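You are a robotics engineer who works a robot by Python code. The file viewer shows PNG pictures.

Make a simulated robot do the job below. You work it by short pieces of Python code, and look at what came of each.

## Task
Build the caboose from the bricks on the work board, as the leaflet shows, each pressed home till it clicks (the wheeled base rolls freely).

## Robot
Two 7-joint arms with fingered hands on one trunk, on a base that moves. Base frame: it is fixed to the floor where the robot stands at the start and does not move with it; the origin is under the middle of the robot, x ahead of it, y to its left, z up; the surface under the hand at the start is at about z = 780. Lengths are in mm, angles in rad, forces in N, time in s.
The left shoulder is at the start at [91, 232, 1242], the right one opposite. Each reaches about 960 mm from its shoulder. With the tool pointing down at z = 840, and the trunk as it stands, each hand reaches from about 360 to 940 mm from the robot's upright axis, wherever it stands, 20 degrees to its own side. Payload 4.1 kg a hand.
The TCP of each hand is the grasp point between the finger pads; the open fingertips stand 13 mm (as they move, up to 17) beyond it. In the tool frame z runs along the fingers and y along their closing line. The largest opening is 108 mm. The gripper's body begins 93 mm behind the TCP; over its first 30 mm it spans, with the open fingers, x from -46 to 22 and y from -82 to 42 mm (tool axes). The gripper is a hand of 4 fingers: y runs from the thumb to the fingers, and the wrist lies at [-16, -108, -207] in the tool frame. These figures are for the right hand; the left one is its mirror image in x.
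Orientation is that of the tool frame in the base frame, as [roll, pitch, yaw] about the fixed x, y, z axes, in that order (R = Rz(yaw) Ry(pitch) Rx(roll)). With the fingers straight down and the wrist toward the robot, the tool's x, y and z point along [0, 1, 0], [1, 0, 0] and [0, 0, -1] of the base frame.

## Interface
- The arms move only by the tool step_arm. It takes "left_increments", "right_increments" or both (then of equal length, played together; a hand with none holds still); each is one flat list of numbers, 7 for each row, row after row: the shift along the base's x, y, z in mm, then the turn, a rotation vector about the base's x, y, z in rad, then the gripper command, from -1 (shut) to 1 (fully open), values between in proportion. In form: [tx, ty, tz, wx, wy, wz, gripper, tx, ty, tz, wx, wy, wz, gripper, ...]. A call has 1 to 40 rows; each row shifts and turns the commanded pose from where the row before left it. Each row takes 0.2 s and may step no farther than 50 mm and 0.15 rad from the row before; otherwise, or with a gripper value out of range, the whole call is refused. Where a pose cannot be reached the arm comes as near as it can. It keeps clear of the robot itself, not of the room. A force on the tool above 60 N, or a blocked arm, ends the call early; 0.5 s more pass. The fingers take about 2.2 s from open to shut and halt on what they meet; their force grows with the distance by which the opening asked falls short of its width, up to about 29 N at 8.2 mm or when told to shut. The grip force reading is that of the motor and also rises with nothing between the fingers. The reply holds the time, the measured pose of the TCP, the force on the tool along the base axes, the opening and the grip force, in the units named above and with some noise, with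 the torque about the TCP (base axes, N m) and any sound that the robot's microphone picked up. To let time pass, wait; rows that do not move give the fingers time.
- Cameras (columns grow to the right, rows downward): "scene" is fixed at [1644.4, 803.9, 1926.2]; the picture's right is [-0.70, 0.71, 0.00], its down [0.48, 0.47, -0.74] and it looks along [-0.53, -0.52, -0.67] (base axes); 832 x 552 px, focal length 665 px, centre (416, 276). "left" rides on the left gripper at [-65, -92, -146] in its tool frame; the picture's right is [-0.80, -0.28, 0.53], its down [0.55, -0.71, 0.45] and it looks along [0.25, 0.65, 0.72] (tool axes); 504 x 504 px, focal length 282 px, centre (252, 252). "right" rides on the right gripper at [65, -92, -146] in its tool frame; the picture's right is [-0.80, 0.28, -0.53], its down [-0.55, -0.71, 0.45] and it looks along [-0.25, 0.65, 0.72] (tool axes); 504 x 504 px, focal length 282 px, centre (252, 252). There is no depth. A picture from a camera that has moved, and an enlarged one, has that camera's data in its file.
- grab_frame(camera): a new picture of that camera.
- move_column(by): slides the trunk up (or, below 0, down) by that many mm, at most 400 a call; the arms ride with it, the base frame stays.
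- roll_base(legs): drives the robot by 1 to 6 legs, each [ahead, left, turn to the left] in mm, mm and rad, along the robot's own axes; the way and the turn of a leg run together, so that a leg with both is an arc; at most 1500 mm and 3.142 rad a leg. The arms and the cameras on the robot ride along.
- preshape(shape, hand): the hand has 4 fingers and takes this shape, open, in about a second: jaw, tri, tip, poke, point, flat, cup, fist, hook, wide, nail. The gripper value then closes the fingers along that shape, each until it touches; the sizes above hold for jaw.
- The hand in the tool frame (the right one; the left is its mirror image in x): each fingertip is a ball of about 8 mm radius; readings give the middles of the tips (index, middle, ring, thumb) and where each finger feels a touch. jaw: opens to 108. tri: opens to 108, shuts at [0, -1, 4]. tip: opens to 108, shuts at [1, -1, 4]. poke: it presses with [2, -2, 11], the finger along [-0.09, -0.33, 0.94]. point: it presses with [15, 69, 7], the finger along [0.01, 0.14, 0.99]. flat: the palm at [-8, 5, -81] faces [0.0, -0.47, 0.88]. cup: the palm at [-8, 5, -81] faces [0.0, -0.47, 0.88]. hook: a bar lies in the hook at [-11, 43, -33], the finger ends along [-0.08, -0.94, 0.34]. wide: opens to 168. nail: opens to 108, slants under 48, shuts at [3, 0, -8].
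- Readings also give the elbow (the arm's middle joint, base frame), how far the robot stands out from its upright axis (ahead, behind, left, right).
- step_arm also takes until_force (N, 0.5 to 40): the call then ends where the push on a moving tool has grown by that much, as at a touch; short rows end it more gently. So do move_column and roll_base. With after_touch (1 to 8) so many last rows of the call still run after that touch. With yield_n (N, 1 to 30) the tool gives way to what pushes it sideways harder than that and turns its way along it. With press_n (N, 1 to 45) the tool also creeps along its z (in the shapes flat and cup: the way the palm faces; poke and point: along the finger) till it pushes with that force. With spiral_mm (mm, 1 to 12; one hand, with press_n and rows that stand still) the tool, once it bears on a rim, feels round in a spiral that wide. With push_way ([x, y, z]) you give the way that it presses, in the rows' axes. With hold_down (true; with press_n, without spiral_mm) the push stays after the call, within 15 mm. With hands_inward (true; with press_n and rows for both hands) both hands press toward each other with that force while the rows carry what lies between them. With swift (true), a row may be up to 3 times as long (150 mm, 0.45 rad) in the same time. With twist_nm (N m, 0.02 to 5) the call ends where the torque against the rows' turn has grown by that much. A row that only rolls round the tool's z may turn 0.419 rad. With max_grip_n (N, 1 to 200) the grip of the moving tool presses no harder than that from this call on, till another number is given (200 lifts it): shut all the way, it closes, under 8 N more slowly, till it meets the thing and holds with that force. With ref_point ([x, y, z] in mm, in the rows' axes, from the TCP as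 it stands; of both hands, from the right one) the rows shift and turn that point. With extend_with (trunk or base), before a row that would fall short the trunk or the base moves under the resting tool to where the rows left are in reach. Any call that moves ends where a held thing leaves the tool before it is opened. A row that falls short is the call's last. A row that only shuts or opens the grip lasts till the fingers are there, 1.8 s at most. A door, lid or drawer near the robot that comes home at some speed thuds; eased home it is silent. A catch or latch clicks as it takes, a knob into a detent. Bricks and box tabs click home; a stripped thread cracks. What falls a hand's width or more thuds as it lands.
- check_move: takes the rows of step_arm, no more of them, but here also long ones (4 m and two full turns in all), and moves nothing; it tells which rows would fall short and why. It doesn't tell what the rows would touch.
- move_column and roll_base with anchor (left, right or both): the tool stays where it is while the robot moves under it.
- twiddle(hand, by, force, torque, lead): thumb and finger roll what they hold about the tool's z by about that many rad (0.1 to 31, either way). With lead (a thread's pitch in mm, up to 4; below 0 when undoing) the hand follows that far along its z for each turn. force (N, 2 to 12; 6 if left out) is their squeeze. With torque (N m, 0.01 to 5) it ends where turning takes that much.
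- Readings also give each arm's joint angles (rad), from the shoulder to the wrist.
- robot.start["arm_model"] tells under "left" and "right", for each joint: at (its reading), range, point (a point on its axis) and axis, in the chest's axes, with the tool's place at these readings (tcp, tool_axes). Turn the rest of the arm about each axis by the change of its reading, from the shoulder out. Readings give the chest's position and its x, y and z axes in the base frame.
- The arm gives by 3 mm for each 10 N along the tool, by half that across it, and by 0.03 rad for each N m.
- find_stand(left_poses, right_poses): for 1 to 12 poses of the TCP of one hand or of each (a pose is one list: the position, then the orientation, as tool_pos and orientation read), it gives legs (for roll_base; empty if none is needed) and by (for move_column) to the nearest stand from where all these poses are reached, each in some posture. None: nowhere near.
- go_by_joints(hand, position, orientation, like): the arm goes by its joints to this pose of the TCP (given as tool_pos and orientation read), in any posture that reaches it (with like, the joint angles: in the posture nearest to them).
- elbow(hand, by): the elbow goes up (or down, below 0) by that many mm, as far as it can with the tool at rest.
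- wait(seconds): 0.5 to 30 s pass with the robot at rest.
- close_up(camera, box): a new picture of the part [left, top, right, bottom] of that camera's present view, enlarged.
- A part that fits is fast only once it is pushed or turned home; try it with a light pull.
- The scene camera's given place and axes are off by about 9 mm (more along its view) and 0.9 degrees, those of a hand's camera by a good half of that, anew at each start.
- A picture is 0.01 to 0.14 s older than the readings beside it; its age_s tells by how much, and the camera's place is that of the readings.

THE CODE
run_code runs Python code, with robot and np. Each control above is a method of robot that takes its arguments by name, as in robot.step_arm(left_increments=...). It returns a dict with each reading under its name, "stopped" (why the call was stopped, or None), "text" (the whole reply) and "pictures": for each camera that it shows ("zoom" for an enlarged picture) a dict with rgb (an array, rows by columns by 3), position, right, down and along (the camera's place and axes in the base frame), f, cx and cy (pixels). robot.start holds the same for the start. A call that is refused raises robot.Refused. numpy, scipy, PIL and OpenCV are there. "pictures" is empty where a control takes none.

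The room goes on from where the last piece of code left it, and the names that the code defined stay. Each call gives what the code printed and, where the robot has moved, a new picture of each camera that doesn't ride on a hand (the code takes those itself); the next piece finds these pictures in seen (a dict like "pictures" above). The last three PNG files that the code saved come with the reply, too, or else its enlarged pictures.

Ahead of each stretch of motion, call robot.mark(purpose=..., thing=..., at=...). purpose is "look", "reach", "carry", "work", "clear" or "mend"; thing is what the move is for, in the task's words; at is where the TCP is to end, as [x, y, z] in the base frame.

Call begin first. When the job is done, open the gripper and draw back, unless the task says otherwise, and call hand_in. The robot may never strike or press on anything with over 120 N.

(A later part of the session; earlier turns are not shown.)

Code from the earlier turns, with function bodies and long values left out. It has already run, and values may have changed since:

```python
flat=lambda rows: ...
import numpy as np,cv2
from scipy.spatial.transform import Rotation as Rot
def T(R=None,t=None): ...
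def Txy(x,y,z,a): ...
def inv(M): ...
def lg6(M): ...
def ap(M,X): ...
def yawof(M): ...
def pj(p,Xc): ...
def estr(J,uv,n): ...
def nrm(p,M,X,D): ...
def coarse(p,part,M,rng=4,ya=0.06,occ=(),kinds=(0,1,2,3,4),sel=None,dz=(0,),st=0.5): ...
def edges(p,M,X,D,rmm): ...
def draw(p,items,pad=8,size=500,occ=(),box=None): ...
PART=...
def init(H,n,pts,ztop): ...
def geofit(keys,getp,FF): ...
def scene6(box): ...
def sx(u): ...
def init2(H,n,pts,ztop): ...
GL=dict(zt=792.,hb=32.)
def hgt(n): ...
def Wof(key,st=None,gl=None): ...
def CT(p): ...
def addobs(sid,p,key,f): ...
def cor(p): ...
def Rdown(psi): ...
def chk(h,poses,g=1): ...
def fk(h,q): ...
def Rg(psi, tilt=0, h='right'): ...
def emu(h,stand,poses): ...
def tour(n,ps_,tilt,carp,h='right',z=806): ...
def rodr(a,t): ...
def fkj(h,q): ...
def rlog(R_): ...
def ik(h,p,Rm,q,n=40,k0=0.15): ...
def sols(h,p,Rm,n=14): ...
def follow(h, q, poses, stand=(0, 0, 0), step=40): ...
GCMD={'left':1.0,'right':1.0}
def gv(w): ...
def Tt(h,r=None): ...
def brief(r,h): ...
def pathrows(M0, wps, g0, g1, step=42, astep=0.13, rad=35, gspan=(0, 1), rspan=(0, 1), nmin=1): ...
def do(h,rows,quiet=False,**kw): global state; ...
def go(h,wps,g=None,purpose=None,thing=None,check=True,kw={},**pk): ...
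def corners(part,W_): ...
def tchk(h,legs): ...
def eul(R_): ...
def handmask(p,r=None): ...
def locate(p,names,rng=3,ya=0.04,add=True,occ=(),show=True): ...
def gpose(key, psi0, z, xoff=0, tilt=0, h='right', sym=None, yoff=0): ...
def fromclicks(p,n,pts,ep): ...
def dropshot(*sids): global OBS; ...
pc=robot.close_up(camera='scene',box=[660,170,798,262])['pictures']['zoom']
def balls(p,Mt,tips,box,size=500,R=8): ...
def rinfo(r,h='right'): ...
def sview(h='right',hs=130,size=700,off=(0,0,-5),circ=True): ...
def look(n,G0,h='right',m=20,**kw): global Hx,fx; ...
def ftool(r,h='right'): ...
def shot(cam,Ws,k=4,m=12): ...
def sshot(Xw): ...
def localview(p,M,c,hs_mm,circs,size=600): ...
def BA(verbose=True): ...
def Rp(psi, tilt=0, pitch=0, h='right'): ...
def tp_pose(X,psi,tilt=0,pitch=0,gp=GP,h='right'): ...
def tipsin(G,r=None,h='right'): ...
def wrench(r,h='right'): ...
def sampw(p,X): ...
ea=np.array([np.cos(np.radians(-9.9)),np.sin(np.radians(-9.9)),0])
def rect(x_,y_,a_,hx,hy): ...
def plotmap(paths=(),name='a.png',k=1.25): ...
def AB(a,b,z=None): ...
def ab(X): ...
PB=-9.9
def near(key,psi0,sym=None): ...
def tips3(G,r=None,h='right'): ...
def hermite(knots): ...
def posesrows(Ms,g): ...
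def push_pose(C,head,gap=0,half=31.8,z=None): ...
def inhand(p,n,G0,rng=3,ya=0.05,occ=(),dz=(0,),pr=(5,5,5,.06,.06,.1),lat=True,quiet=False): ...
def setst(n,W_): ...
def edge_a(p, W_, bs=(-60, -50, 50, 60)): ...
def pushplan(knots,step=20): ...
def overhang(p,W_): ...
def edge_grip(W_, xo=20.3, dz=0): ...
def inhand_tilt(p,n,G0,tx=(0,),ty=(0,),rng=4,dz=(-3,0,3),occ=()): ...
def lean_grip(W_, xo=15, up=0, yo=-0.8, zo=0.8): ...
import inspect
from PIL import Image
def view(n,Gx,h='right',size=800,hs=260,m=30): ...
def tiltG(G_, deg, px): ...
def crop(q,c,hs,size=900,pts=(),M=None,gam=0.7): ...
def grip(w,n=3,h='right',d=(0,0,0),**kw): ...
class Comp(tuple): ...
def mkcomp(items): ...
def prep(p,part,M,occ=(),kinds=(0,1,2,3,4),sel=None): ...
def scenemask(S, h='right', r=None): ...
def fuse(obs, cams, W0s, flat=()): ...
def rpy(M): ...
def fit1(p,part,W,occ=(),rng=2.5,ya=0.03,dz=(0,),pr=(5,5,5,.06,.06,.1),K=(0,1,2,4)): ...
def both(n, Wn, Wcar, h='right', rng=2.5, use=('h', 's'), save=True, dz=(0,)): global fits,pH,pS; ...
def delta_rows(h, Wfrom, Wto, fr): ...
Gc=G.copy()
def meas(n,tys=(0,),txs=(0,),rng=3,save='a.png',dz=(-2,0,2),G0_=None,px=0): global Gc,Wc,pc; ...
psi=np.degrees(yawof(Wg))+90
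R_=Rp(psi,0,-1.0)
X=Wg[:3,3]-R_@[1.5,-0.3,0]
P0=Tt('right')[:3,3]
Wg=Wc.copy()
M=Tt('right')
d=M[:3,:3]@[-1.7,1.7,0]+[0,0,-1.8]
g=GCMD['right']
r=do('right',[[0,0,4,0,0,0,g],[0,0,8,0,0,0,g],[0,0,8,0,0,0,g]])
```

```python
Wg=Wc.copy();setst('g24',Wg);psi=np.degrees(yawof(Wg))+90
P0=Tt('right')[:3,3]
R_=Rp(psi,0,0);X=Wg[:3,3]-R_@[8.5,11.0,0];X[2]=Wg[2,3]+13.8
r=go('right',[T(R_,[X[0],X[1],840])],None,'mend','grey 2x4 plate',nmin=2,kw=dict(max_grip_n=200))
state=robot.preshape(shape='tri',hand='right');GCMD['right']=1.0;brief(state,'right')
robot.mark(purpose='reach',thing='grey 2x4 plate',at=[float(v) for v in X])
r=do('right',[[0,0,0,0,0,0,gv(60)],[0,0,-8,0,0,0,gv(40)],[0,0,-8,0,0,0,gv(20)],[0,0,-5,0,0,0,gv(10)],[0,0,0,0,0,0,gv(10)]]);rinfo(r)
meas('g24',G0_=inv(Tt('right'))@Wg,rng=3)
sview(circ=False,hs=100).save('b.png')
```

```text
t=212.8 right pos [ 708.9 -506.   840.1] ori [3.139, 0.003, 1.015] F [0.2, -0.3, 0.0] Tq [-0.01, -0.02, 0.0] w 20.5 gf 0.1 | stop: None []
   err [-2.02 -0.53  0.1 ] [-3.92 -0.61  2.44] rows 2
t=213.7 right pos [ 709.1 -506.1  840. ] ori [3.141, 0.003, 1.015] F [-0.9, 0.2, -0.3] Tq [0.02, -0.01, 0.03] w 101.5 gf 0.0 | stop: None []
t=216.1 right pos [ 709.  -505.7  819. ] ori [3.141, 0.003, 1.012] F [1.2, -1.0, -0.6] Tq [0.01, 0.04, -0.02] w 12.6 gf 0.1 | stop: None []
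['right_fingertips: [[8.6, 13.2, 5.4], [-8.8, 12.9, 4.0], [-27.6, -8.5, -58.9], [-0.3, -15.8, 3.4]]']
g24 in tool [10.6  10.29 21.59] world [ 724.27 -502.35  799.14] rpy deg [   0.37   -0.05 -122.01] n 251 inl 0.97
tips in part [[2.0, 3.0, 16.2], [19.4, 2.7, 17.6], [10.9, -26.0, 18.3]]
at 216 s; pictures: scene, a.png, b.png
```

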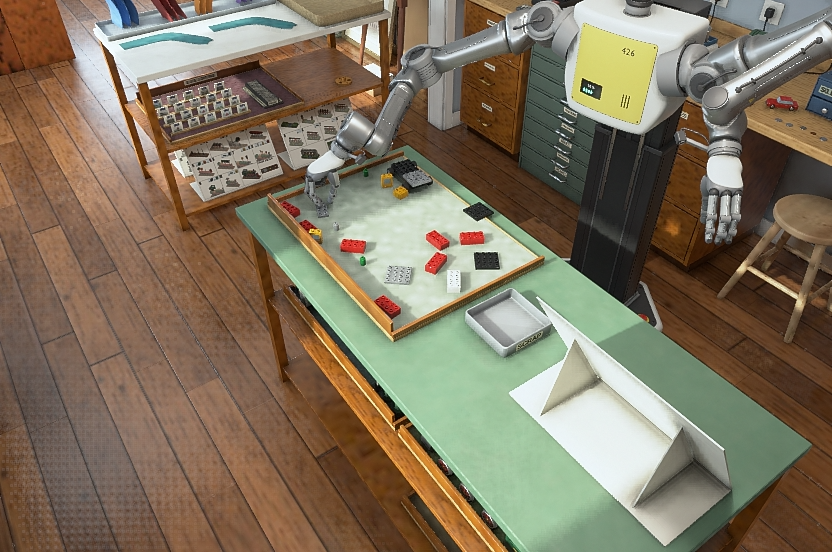

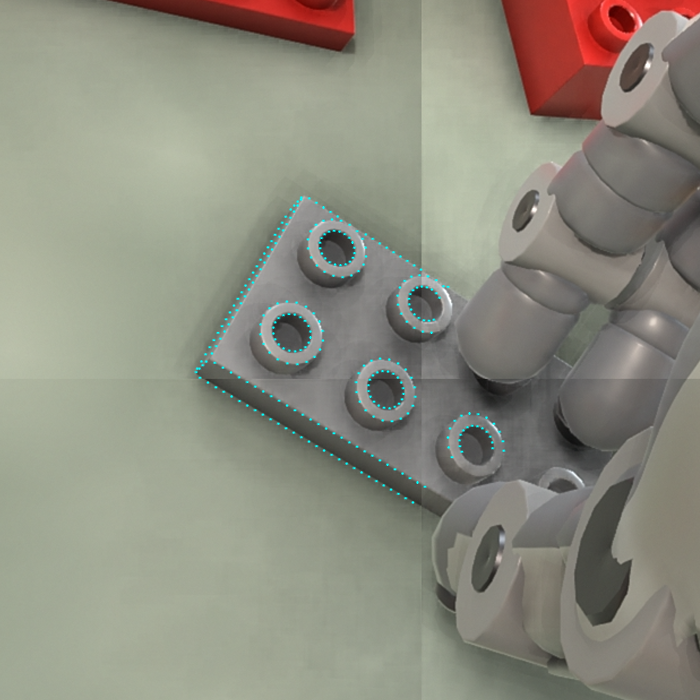

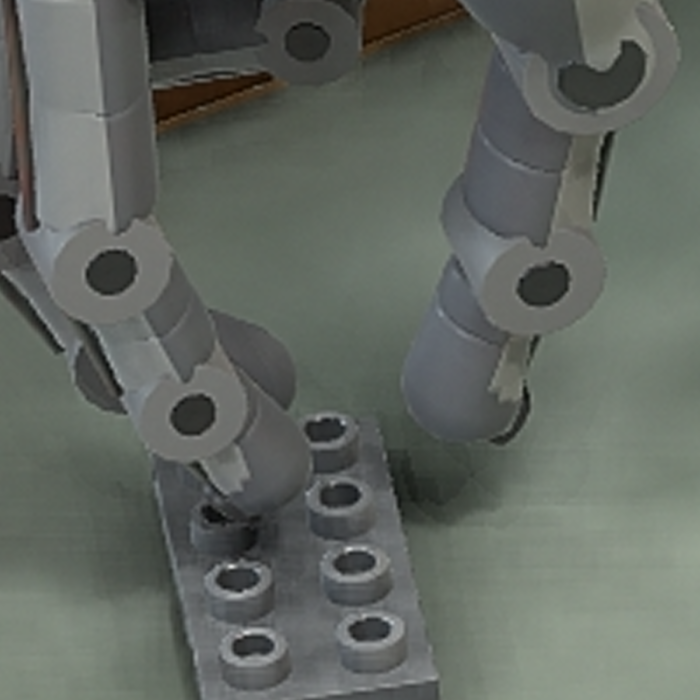

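```python
Wg=Wc.copy();g=GCMD['right']
d=Wg[:3,:3]@[-2.7,-1.3,0]
r=do('right',[list(d+[0,0,-2])+[0,0,0,g]]+[[0,0,-2.3,0,0,0,g]]*3,until_force=2.5);rinfo(r)
meas('g24',G0_=inv(Tt('right'))@Wg,rng=3)
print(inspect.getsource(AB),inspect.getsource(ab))
```

```text
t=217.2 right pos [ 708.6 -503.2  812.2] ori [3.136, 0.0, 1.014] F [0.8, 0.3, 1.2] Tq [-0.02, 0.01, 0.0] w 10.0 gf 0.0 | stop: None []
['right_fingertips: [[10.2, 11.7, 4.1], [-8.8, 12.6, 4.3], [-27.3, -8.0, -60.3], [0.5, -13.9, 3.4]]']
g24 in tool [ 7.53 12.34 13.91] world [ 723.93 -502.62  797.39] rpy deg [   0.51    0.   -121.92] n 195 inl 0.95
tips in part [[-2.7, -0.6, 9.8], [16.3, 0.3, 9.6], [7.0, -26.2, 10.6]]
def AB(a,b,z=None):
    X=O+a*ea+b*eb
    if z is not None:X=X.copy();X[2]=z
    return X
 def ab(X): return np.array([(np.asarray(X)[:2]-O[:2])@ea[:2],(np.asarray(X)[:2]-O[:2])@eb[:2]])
at 217 s; pictures: scene, a.png
```

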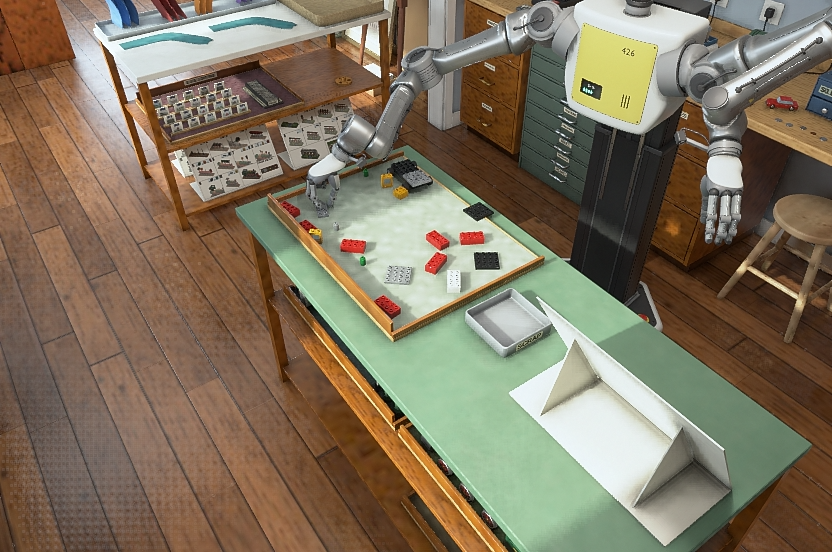

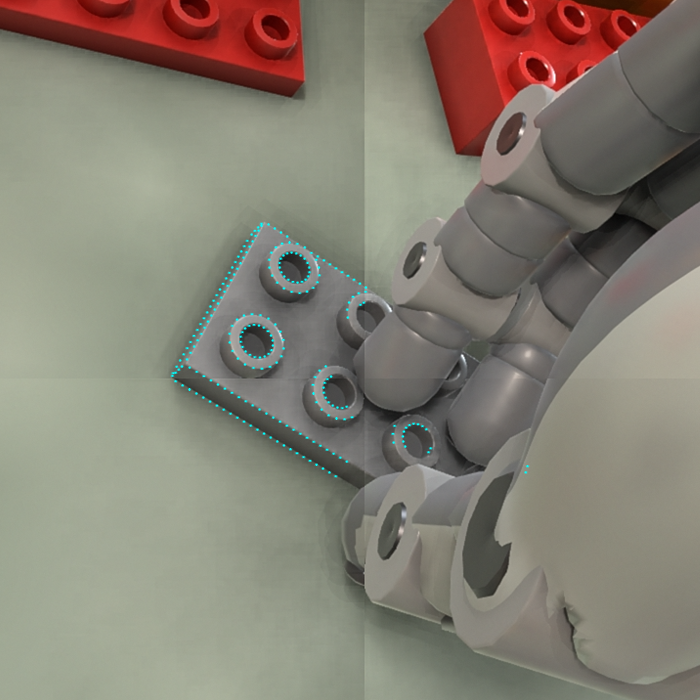

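```python
def dragrows(Wp0,wps,yaw1,step=30,rad=80,rspan=(0,0.7),h='right'):
    M0=Tt(h);W0=Txy(Wp0[0,3],Wp0[1,3],Wp0[2,3],yawof(Wp0));G_=inv(W0)@M0;z=W0[2,3]
    P_=[np.array([w[0],w[1],z]) for w in wps];W1=Txy(P_[-1][0],P_[-1][1],z,yaw1)
    pr=pathrows(W0,P_[:-1]+[W1],0,0,step=step,rad=rad,rspan=rspan);rows=[];Wk=W0.copy();Mk=M0
    for q in pr:
        Wk=T(Rot.from_rotvec(q[3:6]).as_matrix()@Wk[:3,:3],Wk[:3,3]+q[:3]);Mn=Wk@G_
        rows.append(list(Mn[:3,3]-Mk[:3,3])+list(q[3:6])+[GCMD[h]]);Mk=Mn
    return rows,Mk,W1
rows,M1,W1=dragrows(Wc,[AB(200,275),AB(25,275)],np.radians(PB) if abs(PB)>1 else PB)
print(PB,len(rows),np.degrees(yawof(W1)),np.sum(rows,0));t=robot.check_move(right_increments=flat(rows))['text'];print(t)
assert 'every row is in reach' in t
robot.mark(purpose='carry',thing='grey 2x4 plate',at=[float(v) for v in M1[:3,3]])
r=do('right',rows,press_n=4);rinfo(r)
meas('g24',rng=5)
print(ab(Wc[:3,3]))
Image.fromarray(pc['full']['rgb']).resize((1008,1008)).save('b.png')
```

```text
-9.9 24 -9.9 [-278.4   208.82    0.      0.      0.      1.96  -19.56]
every row is in reach
right fingertips at the last pose, as now bent (base frame): [[424.0, -281.0, 806.0], [443.0, -284.0, 806.0], [457.0, -307.0, 870.0], [429.0, -308.0, 807.0]]
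t=222.4 right pos [ 431.2 -294.1  809.4] ori [3.138, -0.005, 2.967] F [1.0, 0.6, 6.0] Tq [0.2, -0.03, -0.03] w 9.6 gf 0.0 | stop: None []
['right_fingertips: [[9.3, 14.0, 4.7], [-9.9, 12.1, 4.5], [-27.3, -8.0, -60.3], [0.5, -13.9, 3.4]]', 'right_touch: [[8.3, 15.0, 12.0], [-8.4, 11.7, 11.3], -, -]']
g24 in tool [10.42 17.53 13.1 ] world [ 423.79 -274.18  799.68] rpy deg [ -2.12   3.25 -10.54] n 212 inl 0.31
tips in part [[0.7, -3.9, 8.3], [19.9, -5.7, 9.4], [9.7, -31.8, 8.9]]
[ 23.82 281.1 ]
at 223 s; pictures: scene, a.png, b.png
```

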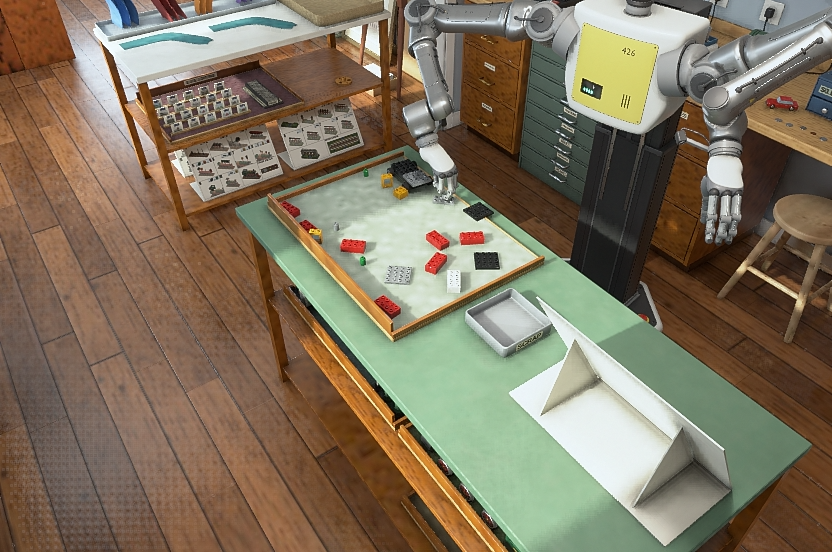

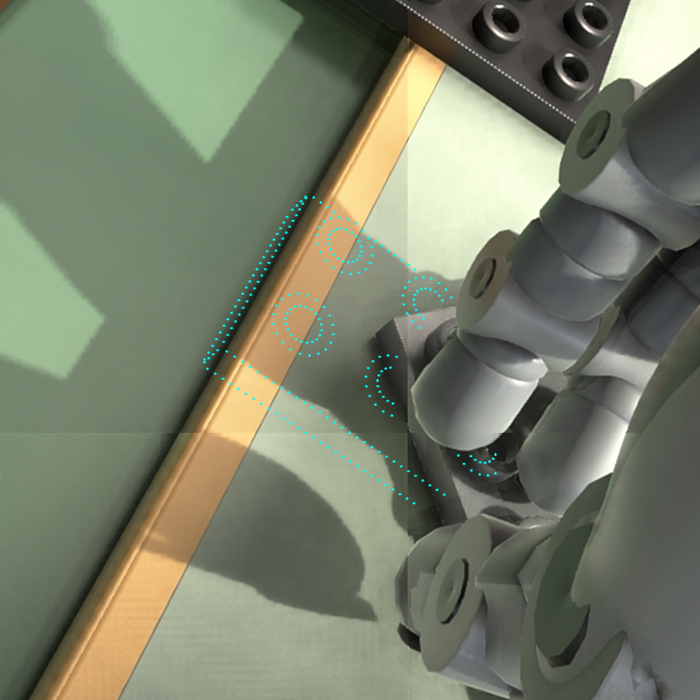

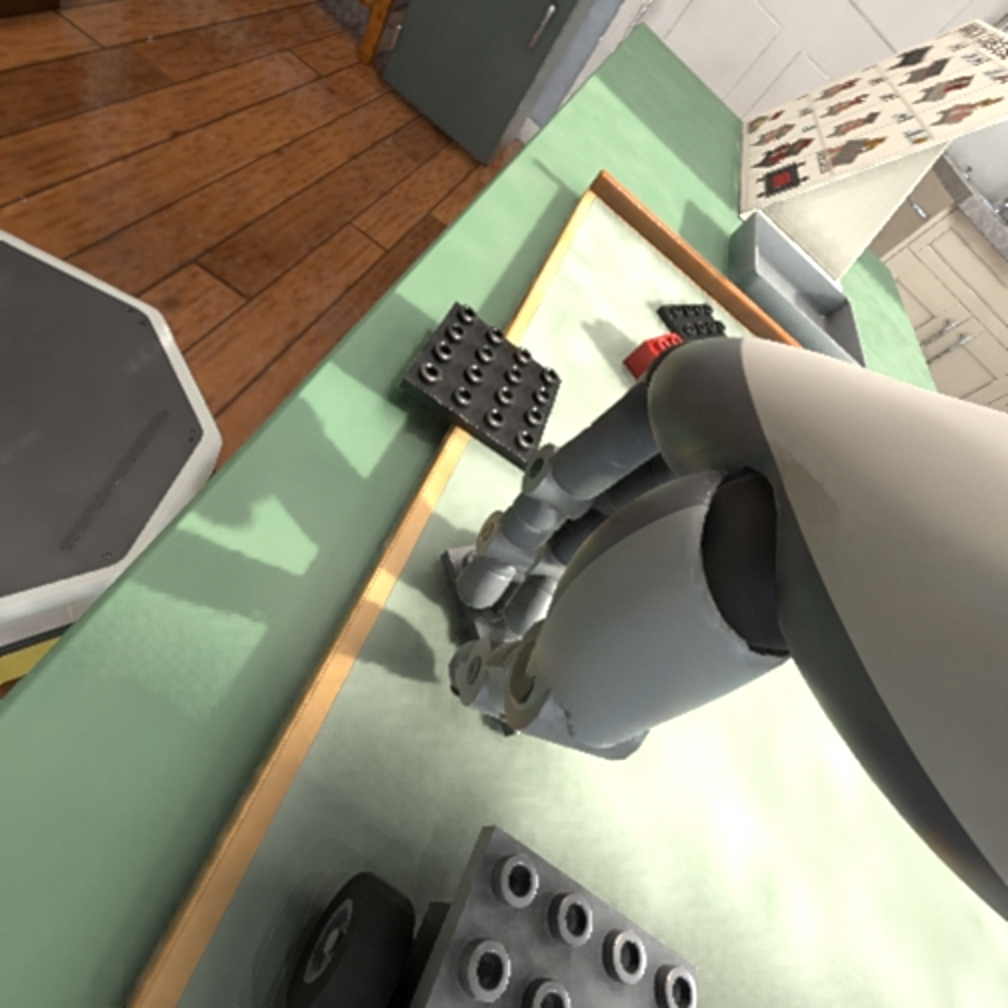

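```python
S=sshot(np.array([440,-295,800.]));scenemask(S)
c=pj(S,ap(inv(CT(S)),np.array([440,-295,800.])))
crop(S,c,130,900).save('a.png')
# wide search in the scene picture
best=[]
S['mask']=None
for ya in range(-90,90,6):
    M,sc=coarse(S,PART['g24'],inv(CT(S))@Txy(442,-298,GL['zt']+6.4,np.radians(ya)),rng=24,ya=0,kinds=(0,1,2,4),st=1.5)
    W_=CT(S)@M;best.append((sc,ya,W_[:2,3]))
best.sort(key=lambda q:-q[0]);print(best[:5])
```

```text
[(np.float64(1.3886547649789154), -54, array([ 444.32, -283.33])), (np.float64(0.9413989025860746), -60, array([ 445.09, -282.36])), (np.float64(0.9310897656854887), 36, array([ 454.02, -296.68])), (np.float64(0.8987488385905932), 30, array([ 440.35, -304.15])), (np.float64(0.8602836353782445), -48, array([ 447.01, -283.39]))]
at 223 s; pictures: a.png
```

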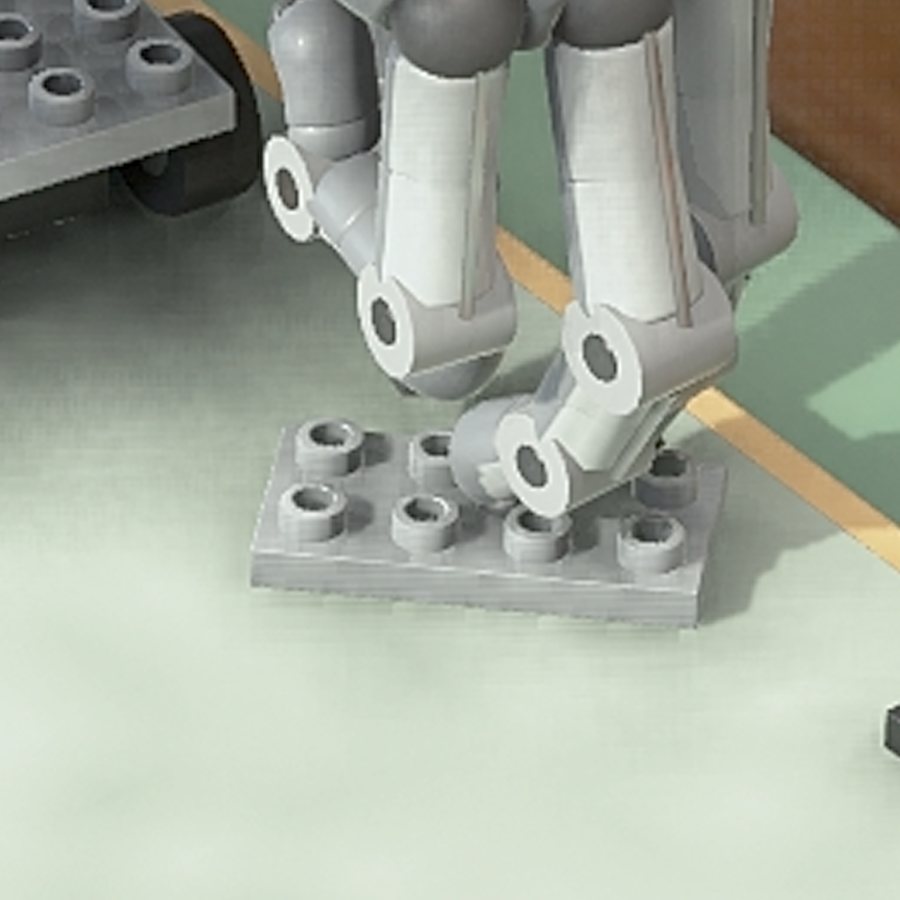

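```python
scenemask(S);f=fit1(S,PART['g24'],Txy(444.3,-283.3,GL['zt']+6.4,np.radians(-54)),pr=(3,3,.2,.002,.002,.1));Wg=CT(S)@f['M'];print(Wg[:3,3],rpy(Wg),f['inl'])
Wg=Txy(Wg[0,3],Wg[1,3],GL['zt']+6.4,yawof(Wg))
psi=np.degrees(yawof(Wg))+90;R_=Rp(psi,0,0);X=Wg[:3,3]-R_@[8.3,11.5,0];X[2]=Wg[2,3]+13.8+6
P0=Tt('right')[:3,3]
r=go('right',[P0+[0,0,11],T(R_,X+[0,0,1.5])],None,'mend','grey 2x4 plate',rad=4,rspan=(0.2,1),astep=0.15);rinfo(r)
meas('g24',G0_=inv(Tt('right'))@Wg,rng=4)
```

```text
[ 444.6  -283.31  797.83] [ -0.01  -0.   -55.17] 0.5406360424028268
t=225.1 right pos [ 440.1 -297.8  820.9] ori [-3.138, 0.001, 2.175] F [0.1, -0.4, 0.3] Tq [0.01, 0.04, 0.0] w 9.5 gf 0.0 | stop: None []
   err [ 0.2  -1.11  1.77] [-2.87  2.38 -3.76] rows 9
['right_fingertips: [[9.0, 12.1, 4.9], [-9.8, 13.0, 4.4], [-27.3, -8.0, -60.3], [0.5, -13.9, 3.4]]']
g24 in tool [ 8.11 11.83 22.89] world [ 445.21 -284.58  797.08] rpy deg [  0.44   0.24 -55.17] n 228 inl 0.83
tips in part [[-1.0, 0.5, 18.0], [17.8, 1.3, 18.6], [7.4, -25.6, 19.8]]
at 225 s; pictures: scene, a.png
```

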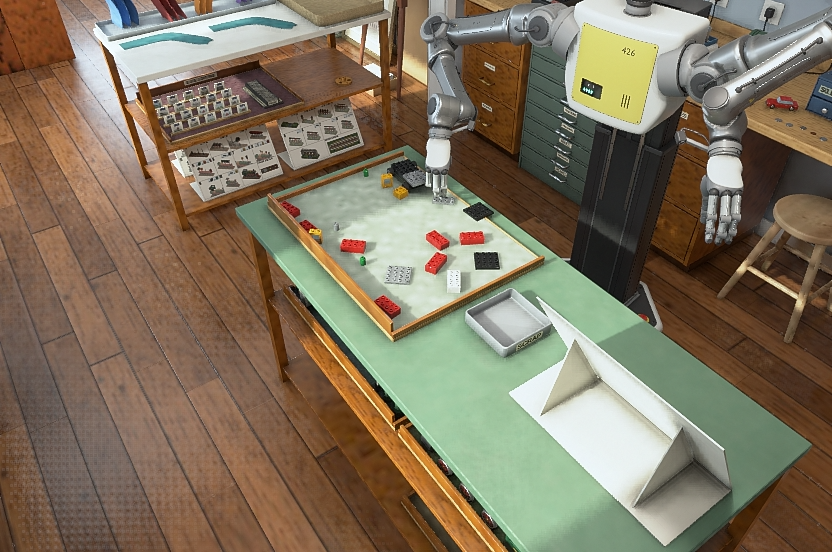

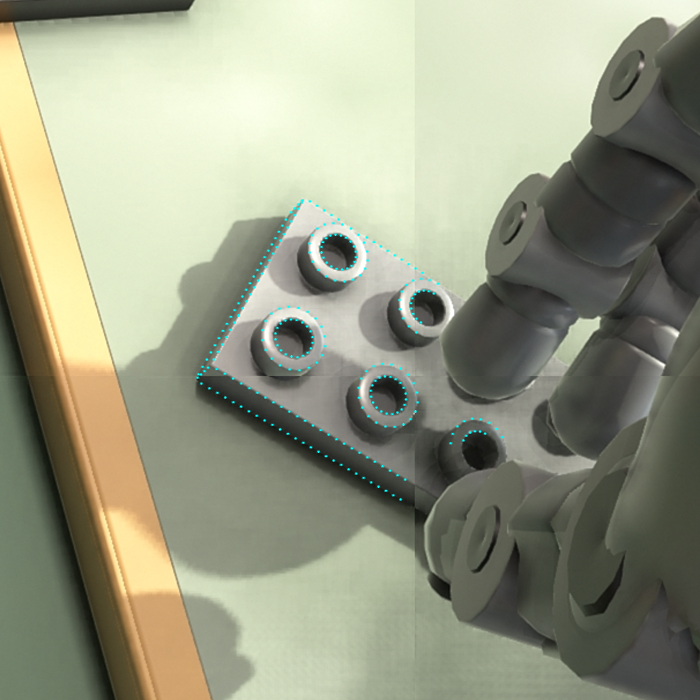

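```python
Wg=Wc.copy();g=GCMD['right']
rows,M1,W1=dragrows(Wg,[AB(6,274)],np.radians(PB),step=12,rspan=(0,0.8))
rows=[[0,0,-6,0,0,0,g],[0,0,-3.8,0,0,0,g]]+rows
robot.mark(purpose='carry',thing='grey 2x4 plate',at=[float(v) for v in M1[:3,3]-[0,0,10]])
G_=inv(M1@T(None,[0,0,9.8]))@W1
r=do('right',rows);rinfo(r)
meas('g24',G0_=G_,rng=4)
print(ab(Wc[:3,3]),overhang(pc,Wc))
```

```text
t=228.0 right pos [ 410.1 -288.8  810.8] ori [-3.138, 0.001, 2.971] F [1.0, 0.8, 1.7] Tq [-0.03, 0.01, -0.01] w 10.1 gf 0.1 | stop: None []
['right_fingertips: [[9.2, 12.6, 3.9], [-10.3, 11.7, 4.2], [-27.3, -8.0, -60.3], [0.5, -13.9, 3.4]]']
g24 in tool [ 4.55 16.6  13.65] world [ 410.36 -273.14  797.99] rpy deg [ 4.86  5.98 -8.69] n 167 inl 0.13
tips in part [[-5.7, -3.1, 9.5], [13.7, -4.2, 11.3], [2.3, -29.5, 13.2]]
[ 10.4  279.82] (np.float64(14.001388046520793), np.float64(-3.5999999999999996))
at 228 s; pictures: scene, a.png
```

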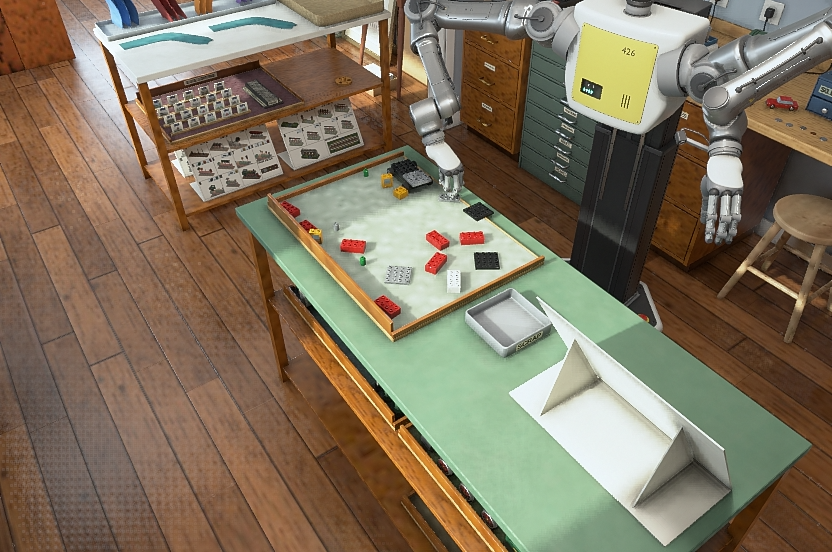

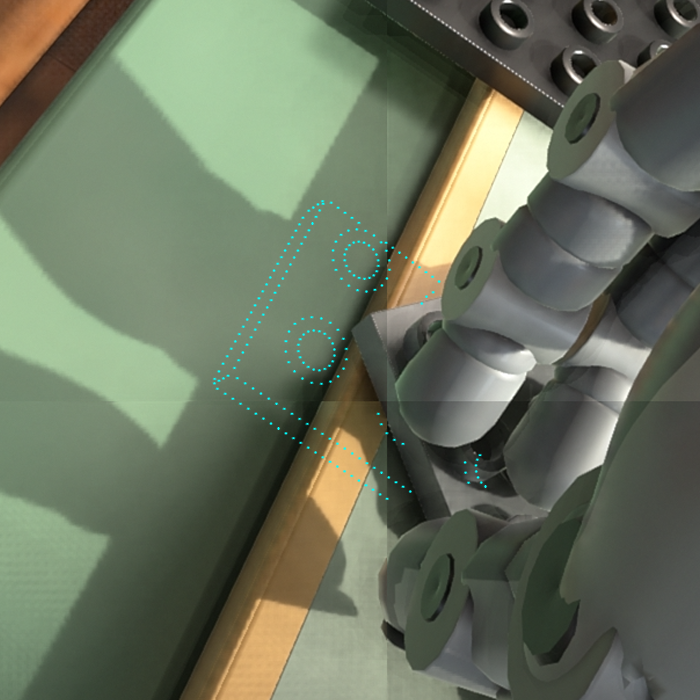

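```python
def sfind(n,x,y,yaws,rng=10,z=None,mask=True):
    global S
    z=GL['zt']+PART[n][2] if z is None else z
    S=sshot(np.array([x,y,z]));best=[]
    for ya in yaws:
        M,sc=coarse(S,PART[n],inv(CT(S))@Txy(x,y,z,np.radians(ya)),rng=rng,ya=0,kinds=(0,1,2,4),st=1.0);best.append((sc,ya,CT(S)@M))
    best.sort(key=lambda q:-q[0])
    if mask:scenemask(S)
    f=fit1(S,PART[n],best[0][2],rng=1.5,ya=0.04,pr=(3,3,.2,.002,.002,.1));W_=CT(S)@f['M'];W_=Txy(W_[0,3],W_[1,3],z,yawof(W_))
    print(n,'scene',np.round(W_[:3,3],1),round(np.degrees(yawof(W_)),1),'ab',np.round(ab(W_[:3,3]),1),'inl',round(f['inl'],2),[round(b[0],2) for b in best[:3]])
    S['mask']=None;draw(S,[(PART[n],inv(CT(S))@W_)],pad=25,size=700).save('b.png');return W_
Wg=sfind('g24',422,-278,range(-66,-36,3))
```

```text
g24 scene [ 424.7 -279.5  797.8] -52.7 ab [ 25.7 276. ] inl 0.52 [np.float64(1.37), np.float64(1.34), np.float64(1.0)]
at 228 s; pictures: b.png
```

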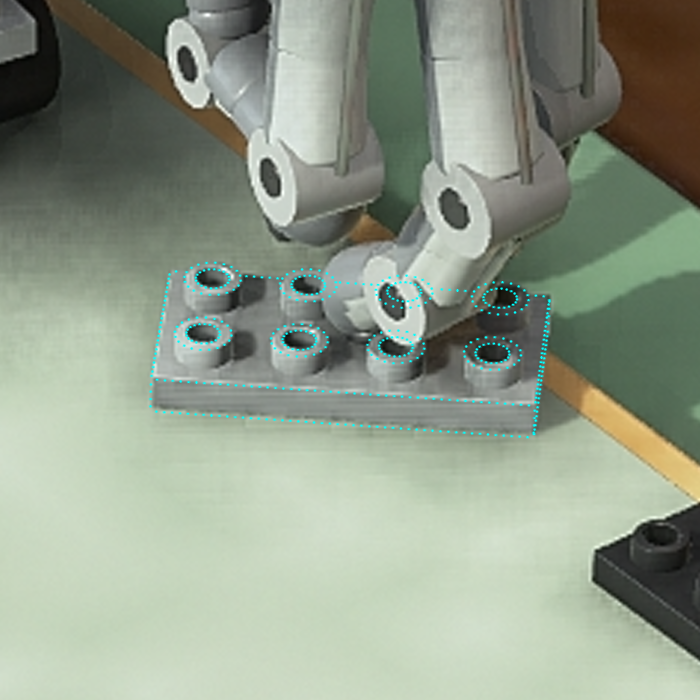

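```python
psi=np.degrees(yawof(Wg))+90;R_=Rp(psi,0,-1);X=Wg[:3,3]-R_@[12,-0.5,0];X[2]=GL['zt']+14.3
P0=Tt('right')[:3,3]
r=go('right',[P0+[0,0,12],X*[1,1,0]+[0,0,823],T(R_,X)],gv(42),'mend','grey 2x4 plate',rad=5,rspan=(0.15,0.75),gspan=(0.15,0.55),astep=0.15);rinfo(r)
meas('g24',G0_=inv(Tt('right'))@Wg,rng=4)
```

```text
t=230.5 right pos [ 431.8 -289.8  806. ] ori [3.127, 0.009, 2.218] F [-0.1, -0.6, 1.1] Tq [-0.02, 0.03, 0.0] w 40.3 gf 0.1 | stop: None []
   err [-0.61 -1.03  0.27] [-8.9  -3.16 -4.61] rows 11
['right_fingertips: [[9.6, 28.8, 4.4], [-8.9, 28.3, 4.1], [-27.3, -8.0, -60.3], [-1.6, -29.2, 1.6]]']
g24 in tool [13.35 -1.68  7.98] world [ 422.91 -281.04  799.07] rpy deg [  0.33  -0.41 -53.1 ] n 395 inl 0.88
tips in part [[3.7, 30.4, 3.9], [22.2, 30.0, 4.1], [15.0, -27.6, 6.1]]
at 230 s; pictures: scene, a.png
```

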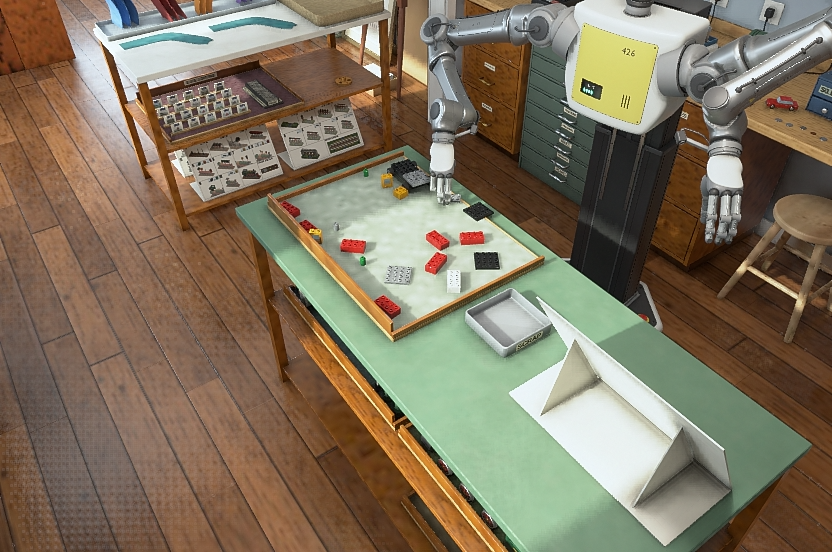

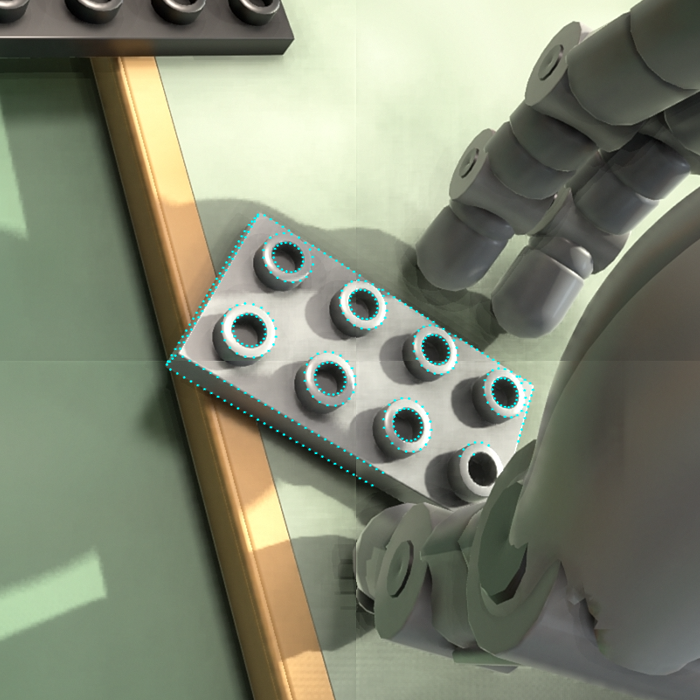

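```python
GCMD['right']=gv(23.5);g=GCMD['right']
rows,M1,W1=dragrows(Wc,[AB(1,274)],np.radians(PB),step=12,rspan=(0,0.85))
robot.mark(purpose='carry',thing='grey 2x4 plate',at=[float(v) for v in M1[:3,3]])
r=do('right',[[0,0,0,0,0,0,g]]+rows,max_grip_n=8);rinfo(r)
meas('g24',rng=5)
print(ab(Wc[:3,3]),overhang(pc,Wc))
```

```text
t=234.0 right pos [ 412.  -276.3  807.6] ori [3.123, 0.002, 2.977] F [-2.0, 0.4, 5.6] Tq [-0.06, 0.06, 0.01] w 24.0 gf 6.2 | stop: None []
['right_fingertips: [[8.3, 17.7, 4.1], [-9.1, 18.9, 2.4], [-27.1, -7.2, -63.7], [0.0, -17.1, 2.2]]']
g24 in tool [12.87  2.33  8.71] world [ 398.84 -273.02  798.31] rpy deg [ -1.09   2.89 -12.57] n 288 inl 0.32
tips in part [[3.5, 15.4, 5.4], [20.7, 17.4, 8.0], [13.6, -19.0, 6.5]]
[ -0.96 277.95] (np.float64(5.636083177725439), np.float64(-6.6))
at 234 s; pictures: scene, a.png
```

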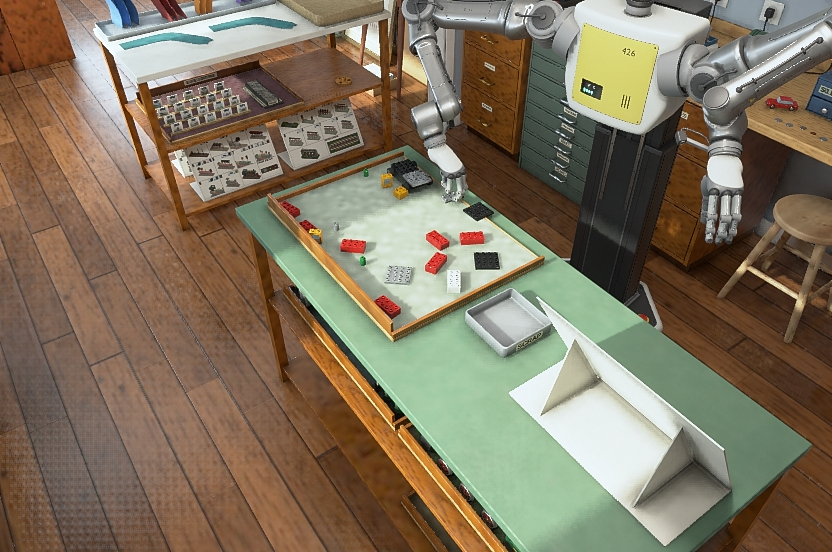

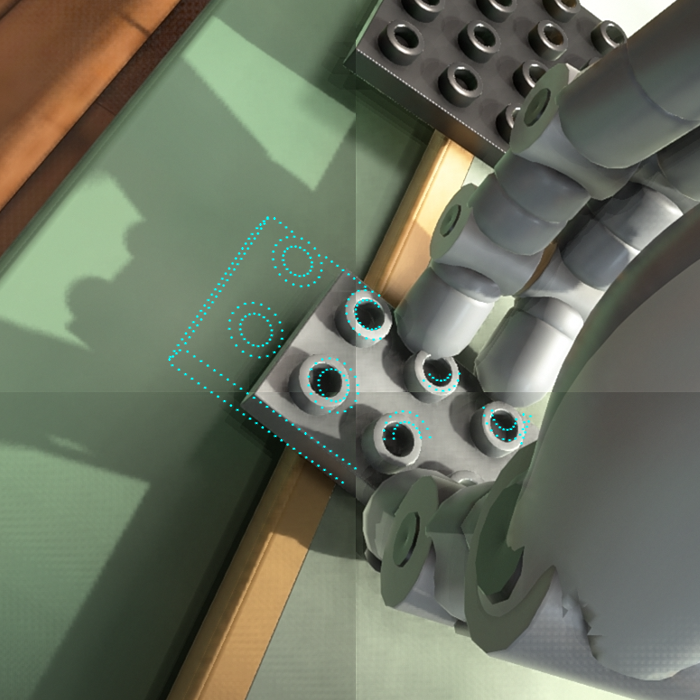

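```python
meas('g24',G0_=T(None,[-16,-2,0])@Gc@T(Rot.from_rotvec([0.02,-0.05,0.03]).as_matrix()),rng=4,save=None)
o=overhang(pc,Wc);print(ab(Wc[:3,3]),o)
d=-(o[0]-3.5)*ea
robot.mark(purpose='carry',thing='grey 2x4 plate',at=[float(v) for v in Tt('right')[:3,3]+d])
r=do('right',[[0,0,2.2,0,0,0,g]]+[list(d*k)+[0,0,0,g] for k in(.2,.3,.3,.2)]);rinfo(r)
meas('g24',rng=7)
print(ab(Wc[:3,3]),overhang(pc,Wc))
```

```text
g24 in tool [-2.6  -0.29  9.07] world [ 413.67 -278.16  797.91] rpy deg [  0.55  -0.32 -18.43] n 195 inl 0.89
tips in part [[-13.5, 16.0, 5.2], [3.5, 19.9, 6.8], [0.1, -17.1, 6.7]]
[ 14.53 275.44] (np.float64(21.025812622460286), np.float64(-6.5))
t=235.6 right pos [ 393.5 -273.9  808.1] ori [3.123, 0.003, 2.977] F [-0.4, 1.0, 3.2] Tq [-0.04, 0.02, 0.02] w 22.8 gf 1.3 | stop: None []
['right_fingertips: [[8.3, 17.7, 4.1], [-8.7, 18.9, 3.8], [-27.2, -7.2, -63.1], [0.2, -16.7, 2.8]]']
g24 in tool [-2.79 -0.89 10.57] world [ 398.55 -274.02  797.27] rpy deg [ -0.41  -0.92 -11.67] n 192 inl 0.33
tips in part [[-11.7, 18.0, 7.1], [5.3, 19.8, 7.2], [-2.3, -16.1, 7.4]]
[ -1.07 276.92] (np.float64(3.226999655764558), np.float64(-4.3))
at 236 s; pictures: scene, a.png
```

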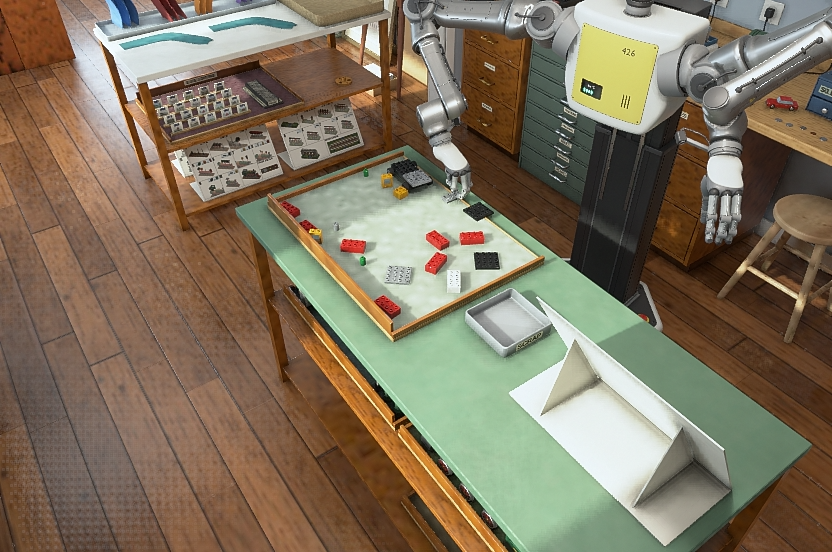

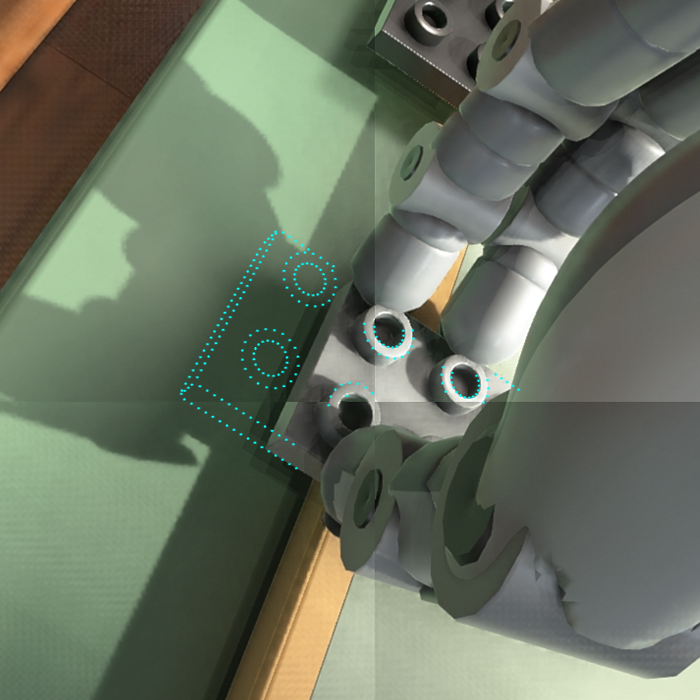

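```python
meas('g24',G0_=inv(Tt('right'))@Txy(413.7,-278.2,797.9,np.radians(-15)),rng=4)
o=overhang(pc,Wc);print(ab(Wc[:3,3]),o)
Wg=sfind('g24',413.7,-278.2,range(-24,-5,3),rng=5)
```

```text
g24 in tool [-18.72  -1.61  10.12] world [ 414.14 -277.37  797.75] rpy deg [ -0.84  -0.96 -11.6 ] n 88 inl 0.81
tips in part [[-27.6, 18.1, 7.0], [-10.7, 19.9, 7.1], [-18.3, -16.0, 7.1]]
[ 14.86 276.3 ] (np.float64(19.358456858597904), np.float64(-4.5))
g24 scene [ 413.2 -277.8  797.8] -11.1 ab [ 14.  275.7] inl 0.58 [np.float64(1.55), np.float64(1.52), np.float64(1.24)]
at 236 s; pictures: a.png, b.png
```

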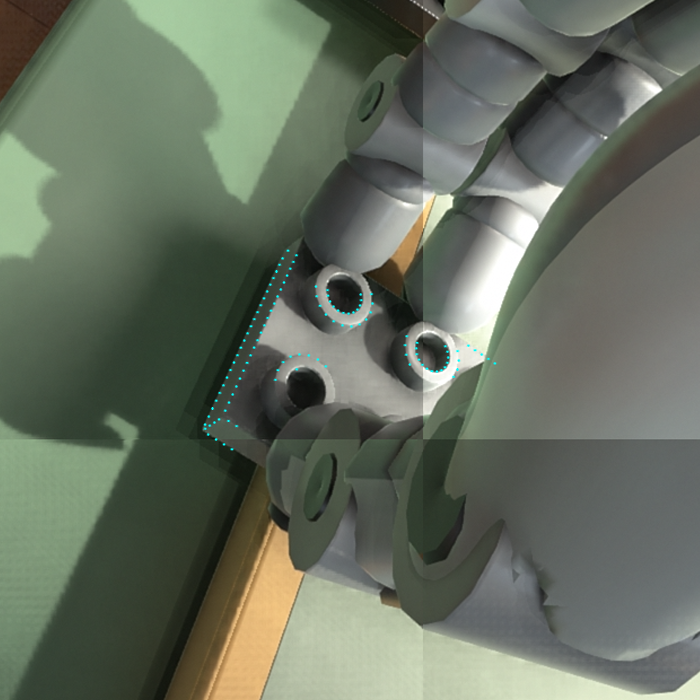

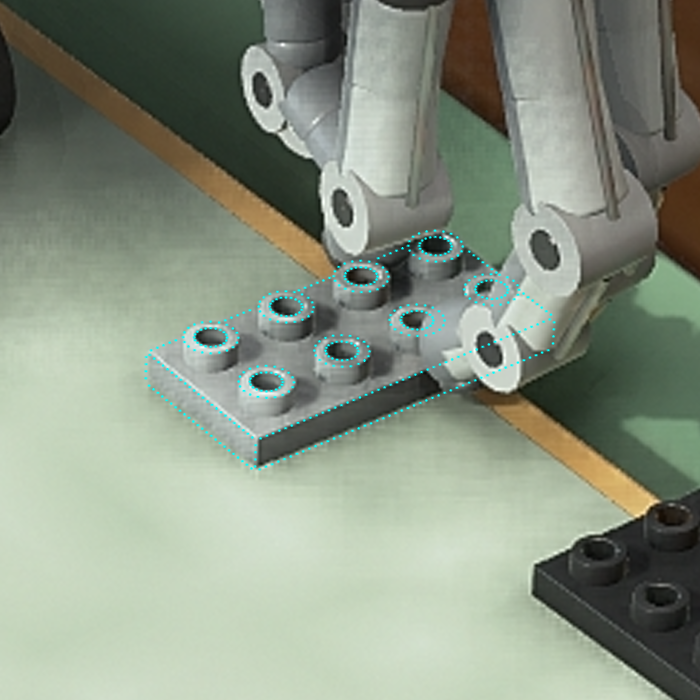

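```python
Wg=Txy(413.6,-277.6,797.8,np.radians(-11.3));M=Tt('right');R_=Rp(80,0,-1)
def idxpose(xp,z):
    X=ap(Wg,[xp,0,0])-R_@[9.3,11.5,0];X[2]=z;return T(R_,X)
robot.mark(purpose='reach',thing='grey 2x4 plate',at=[float(v) for v in idxpose(42,806)[:3,3]])
do('right',[[0,0,2,0,0,0,gv(31)]],max_grip_n=200)
P0=Tt('right')[:3,3]
r=go('right',[P0*[1,1,0]+[0,0,822],idxpose(42,822)[:3,3],idxpose(42,805.8)],gv(8),rad=7,gspan=(0.15,0.65),step=24);rinfo(r)
meas('g24',G0_=inv(Tt('right'))@Wg,rng=4)
print(ab(Wc[:3,3]),overhang(pc,Wc))
```

```text
t=236.3 right pos [ 395.  -273.3  807.9] ori [3.123, 0.002, 2.977] F [-0.1, -0.3, 0.4] Tq [0.03, 0.02, 0.03] w 31.8 gf 0.0 | stop: None []
t=238.0 right pos [ 463.5 -300.5  805.5] ori [3.121, 0.001, 2.967] F [0.2, 0.6, 0.7] Tq [-0.03, -0.02, 0.01] w 10.7 gf 0.0 | stop: None []
   err [ 1.55 -1.73 -0.3 ] [ 2.92 -1.53 -0.06] rows 6
['right_fingertips: [[9.0, 7.5, 3.3], [-8.5, 8.7, 2.2], [-27.4, -7.9, -61.9], [2.1, -5.8, 0.5]]']
g24 in tool [52.79 11.56  8.09] world [ 412.12 -279.31  797.95] rpy deg [ -0.26  -0.35 -11.39] n 454 inl 0.83
tips in part [[43.9, -3.2, 4.5], [61.4, -1.6, 5.5], [51.1, -16.4, 6.9]]
[ 13.2  274.04] (np.float64(19.296354885432002), np.float64(-6.1))
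at 238 s; pictures: scene, a.png
```

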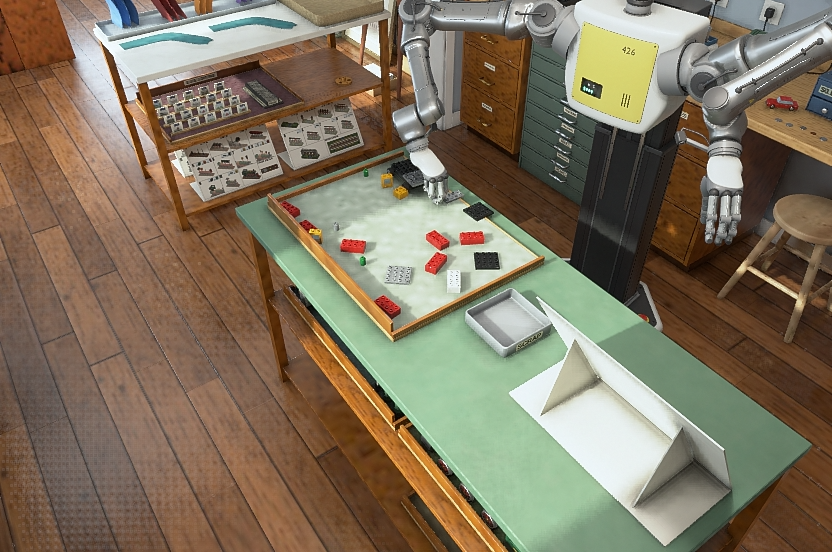

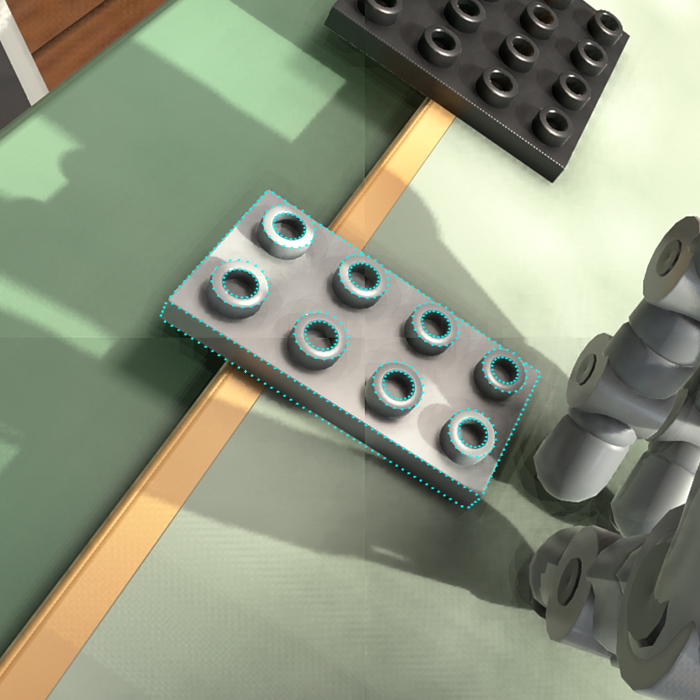

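```python
g=GCMD['right'];d=-ea*22.3
robot.mark(purpose='carry',thing='grey 2x4 plate',at=[float(v) for v in Tt('right')[:3,3]+d])
r=do('right',[list(d*k)+[0,0,0,g] for k in(.35,.35,.2,.1)]);rinfo(r)
meas('g24',G0_=T(None,[-6.5,0,0])@Gc,rng=4)
print(ab(Wc[:3,3]),overhang(pc,Wc))
```

```text
t=239.1 right pos [ 441.3 -295.7  806.4] ori [3.121, 0.003, 2.966] F [-0.5, 0.7, 1.1] Tq [0.0, 0.0, 0.01] w 6.0 gf 0.0 | stop: None []
['right_fingertips: [[9.3, 11.9, 5.1], [-9.4, 12.3, 4.0], [-26.6, -8.1, -60.2], [0.0, -13.0, 3.8]]']
g24 in tool [46.12 10.82  8.15] world [ 398.53 -275.66  799.31] rpy deg [ -0.15  -0.24 -12.31] n 425 inl 0.82
tips in part [[36.8, 2.4, 3.1], [55.4, 3.5, 4.2], [47.0, -22.2, 3.8]]
[ -0.81 275.3 ] (np.float64(4.588232906216664), np.float64(-5.4))
at 239 s; pictures: scene, a.png
```

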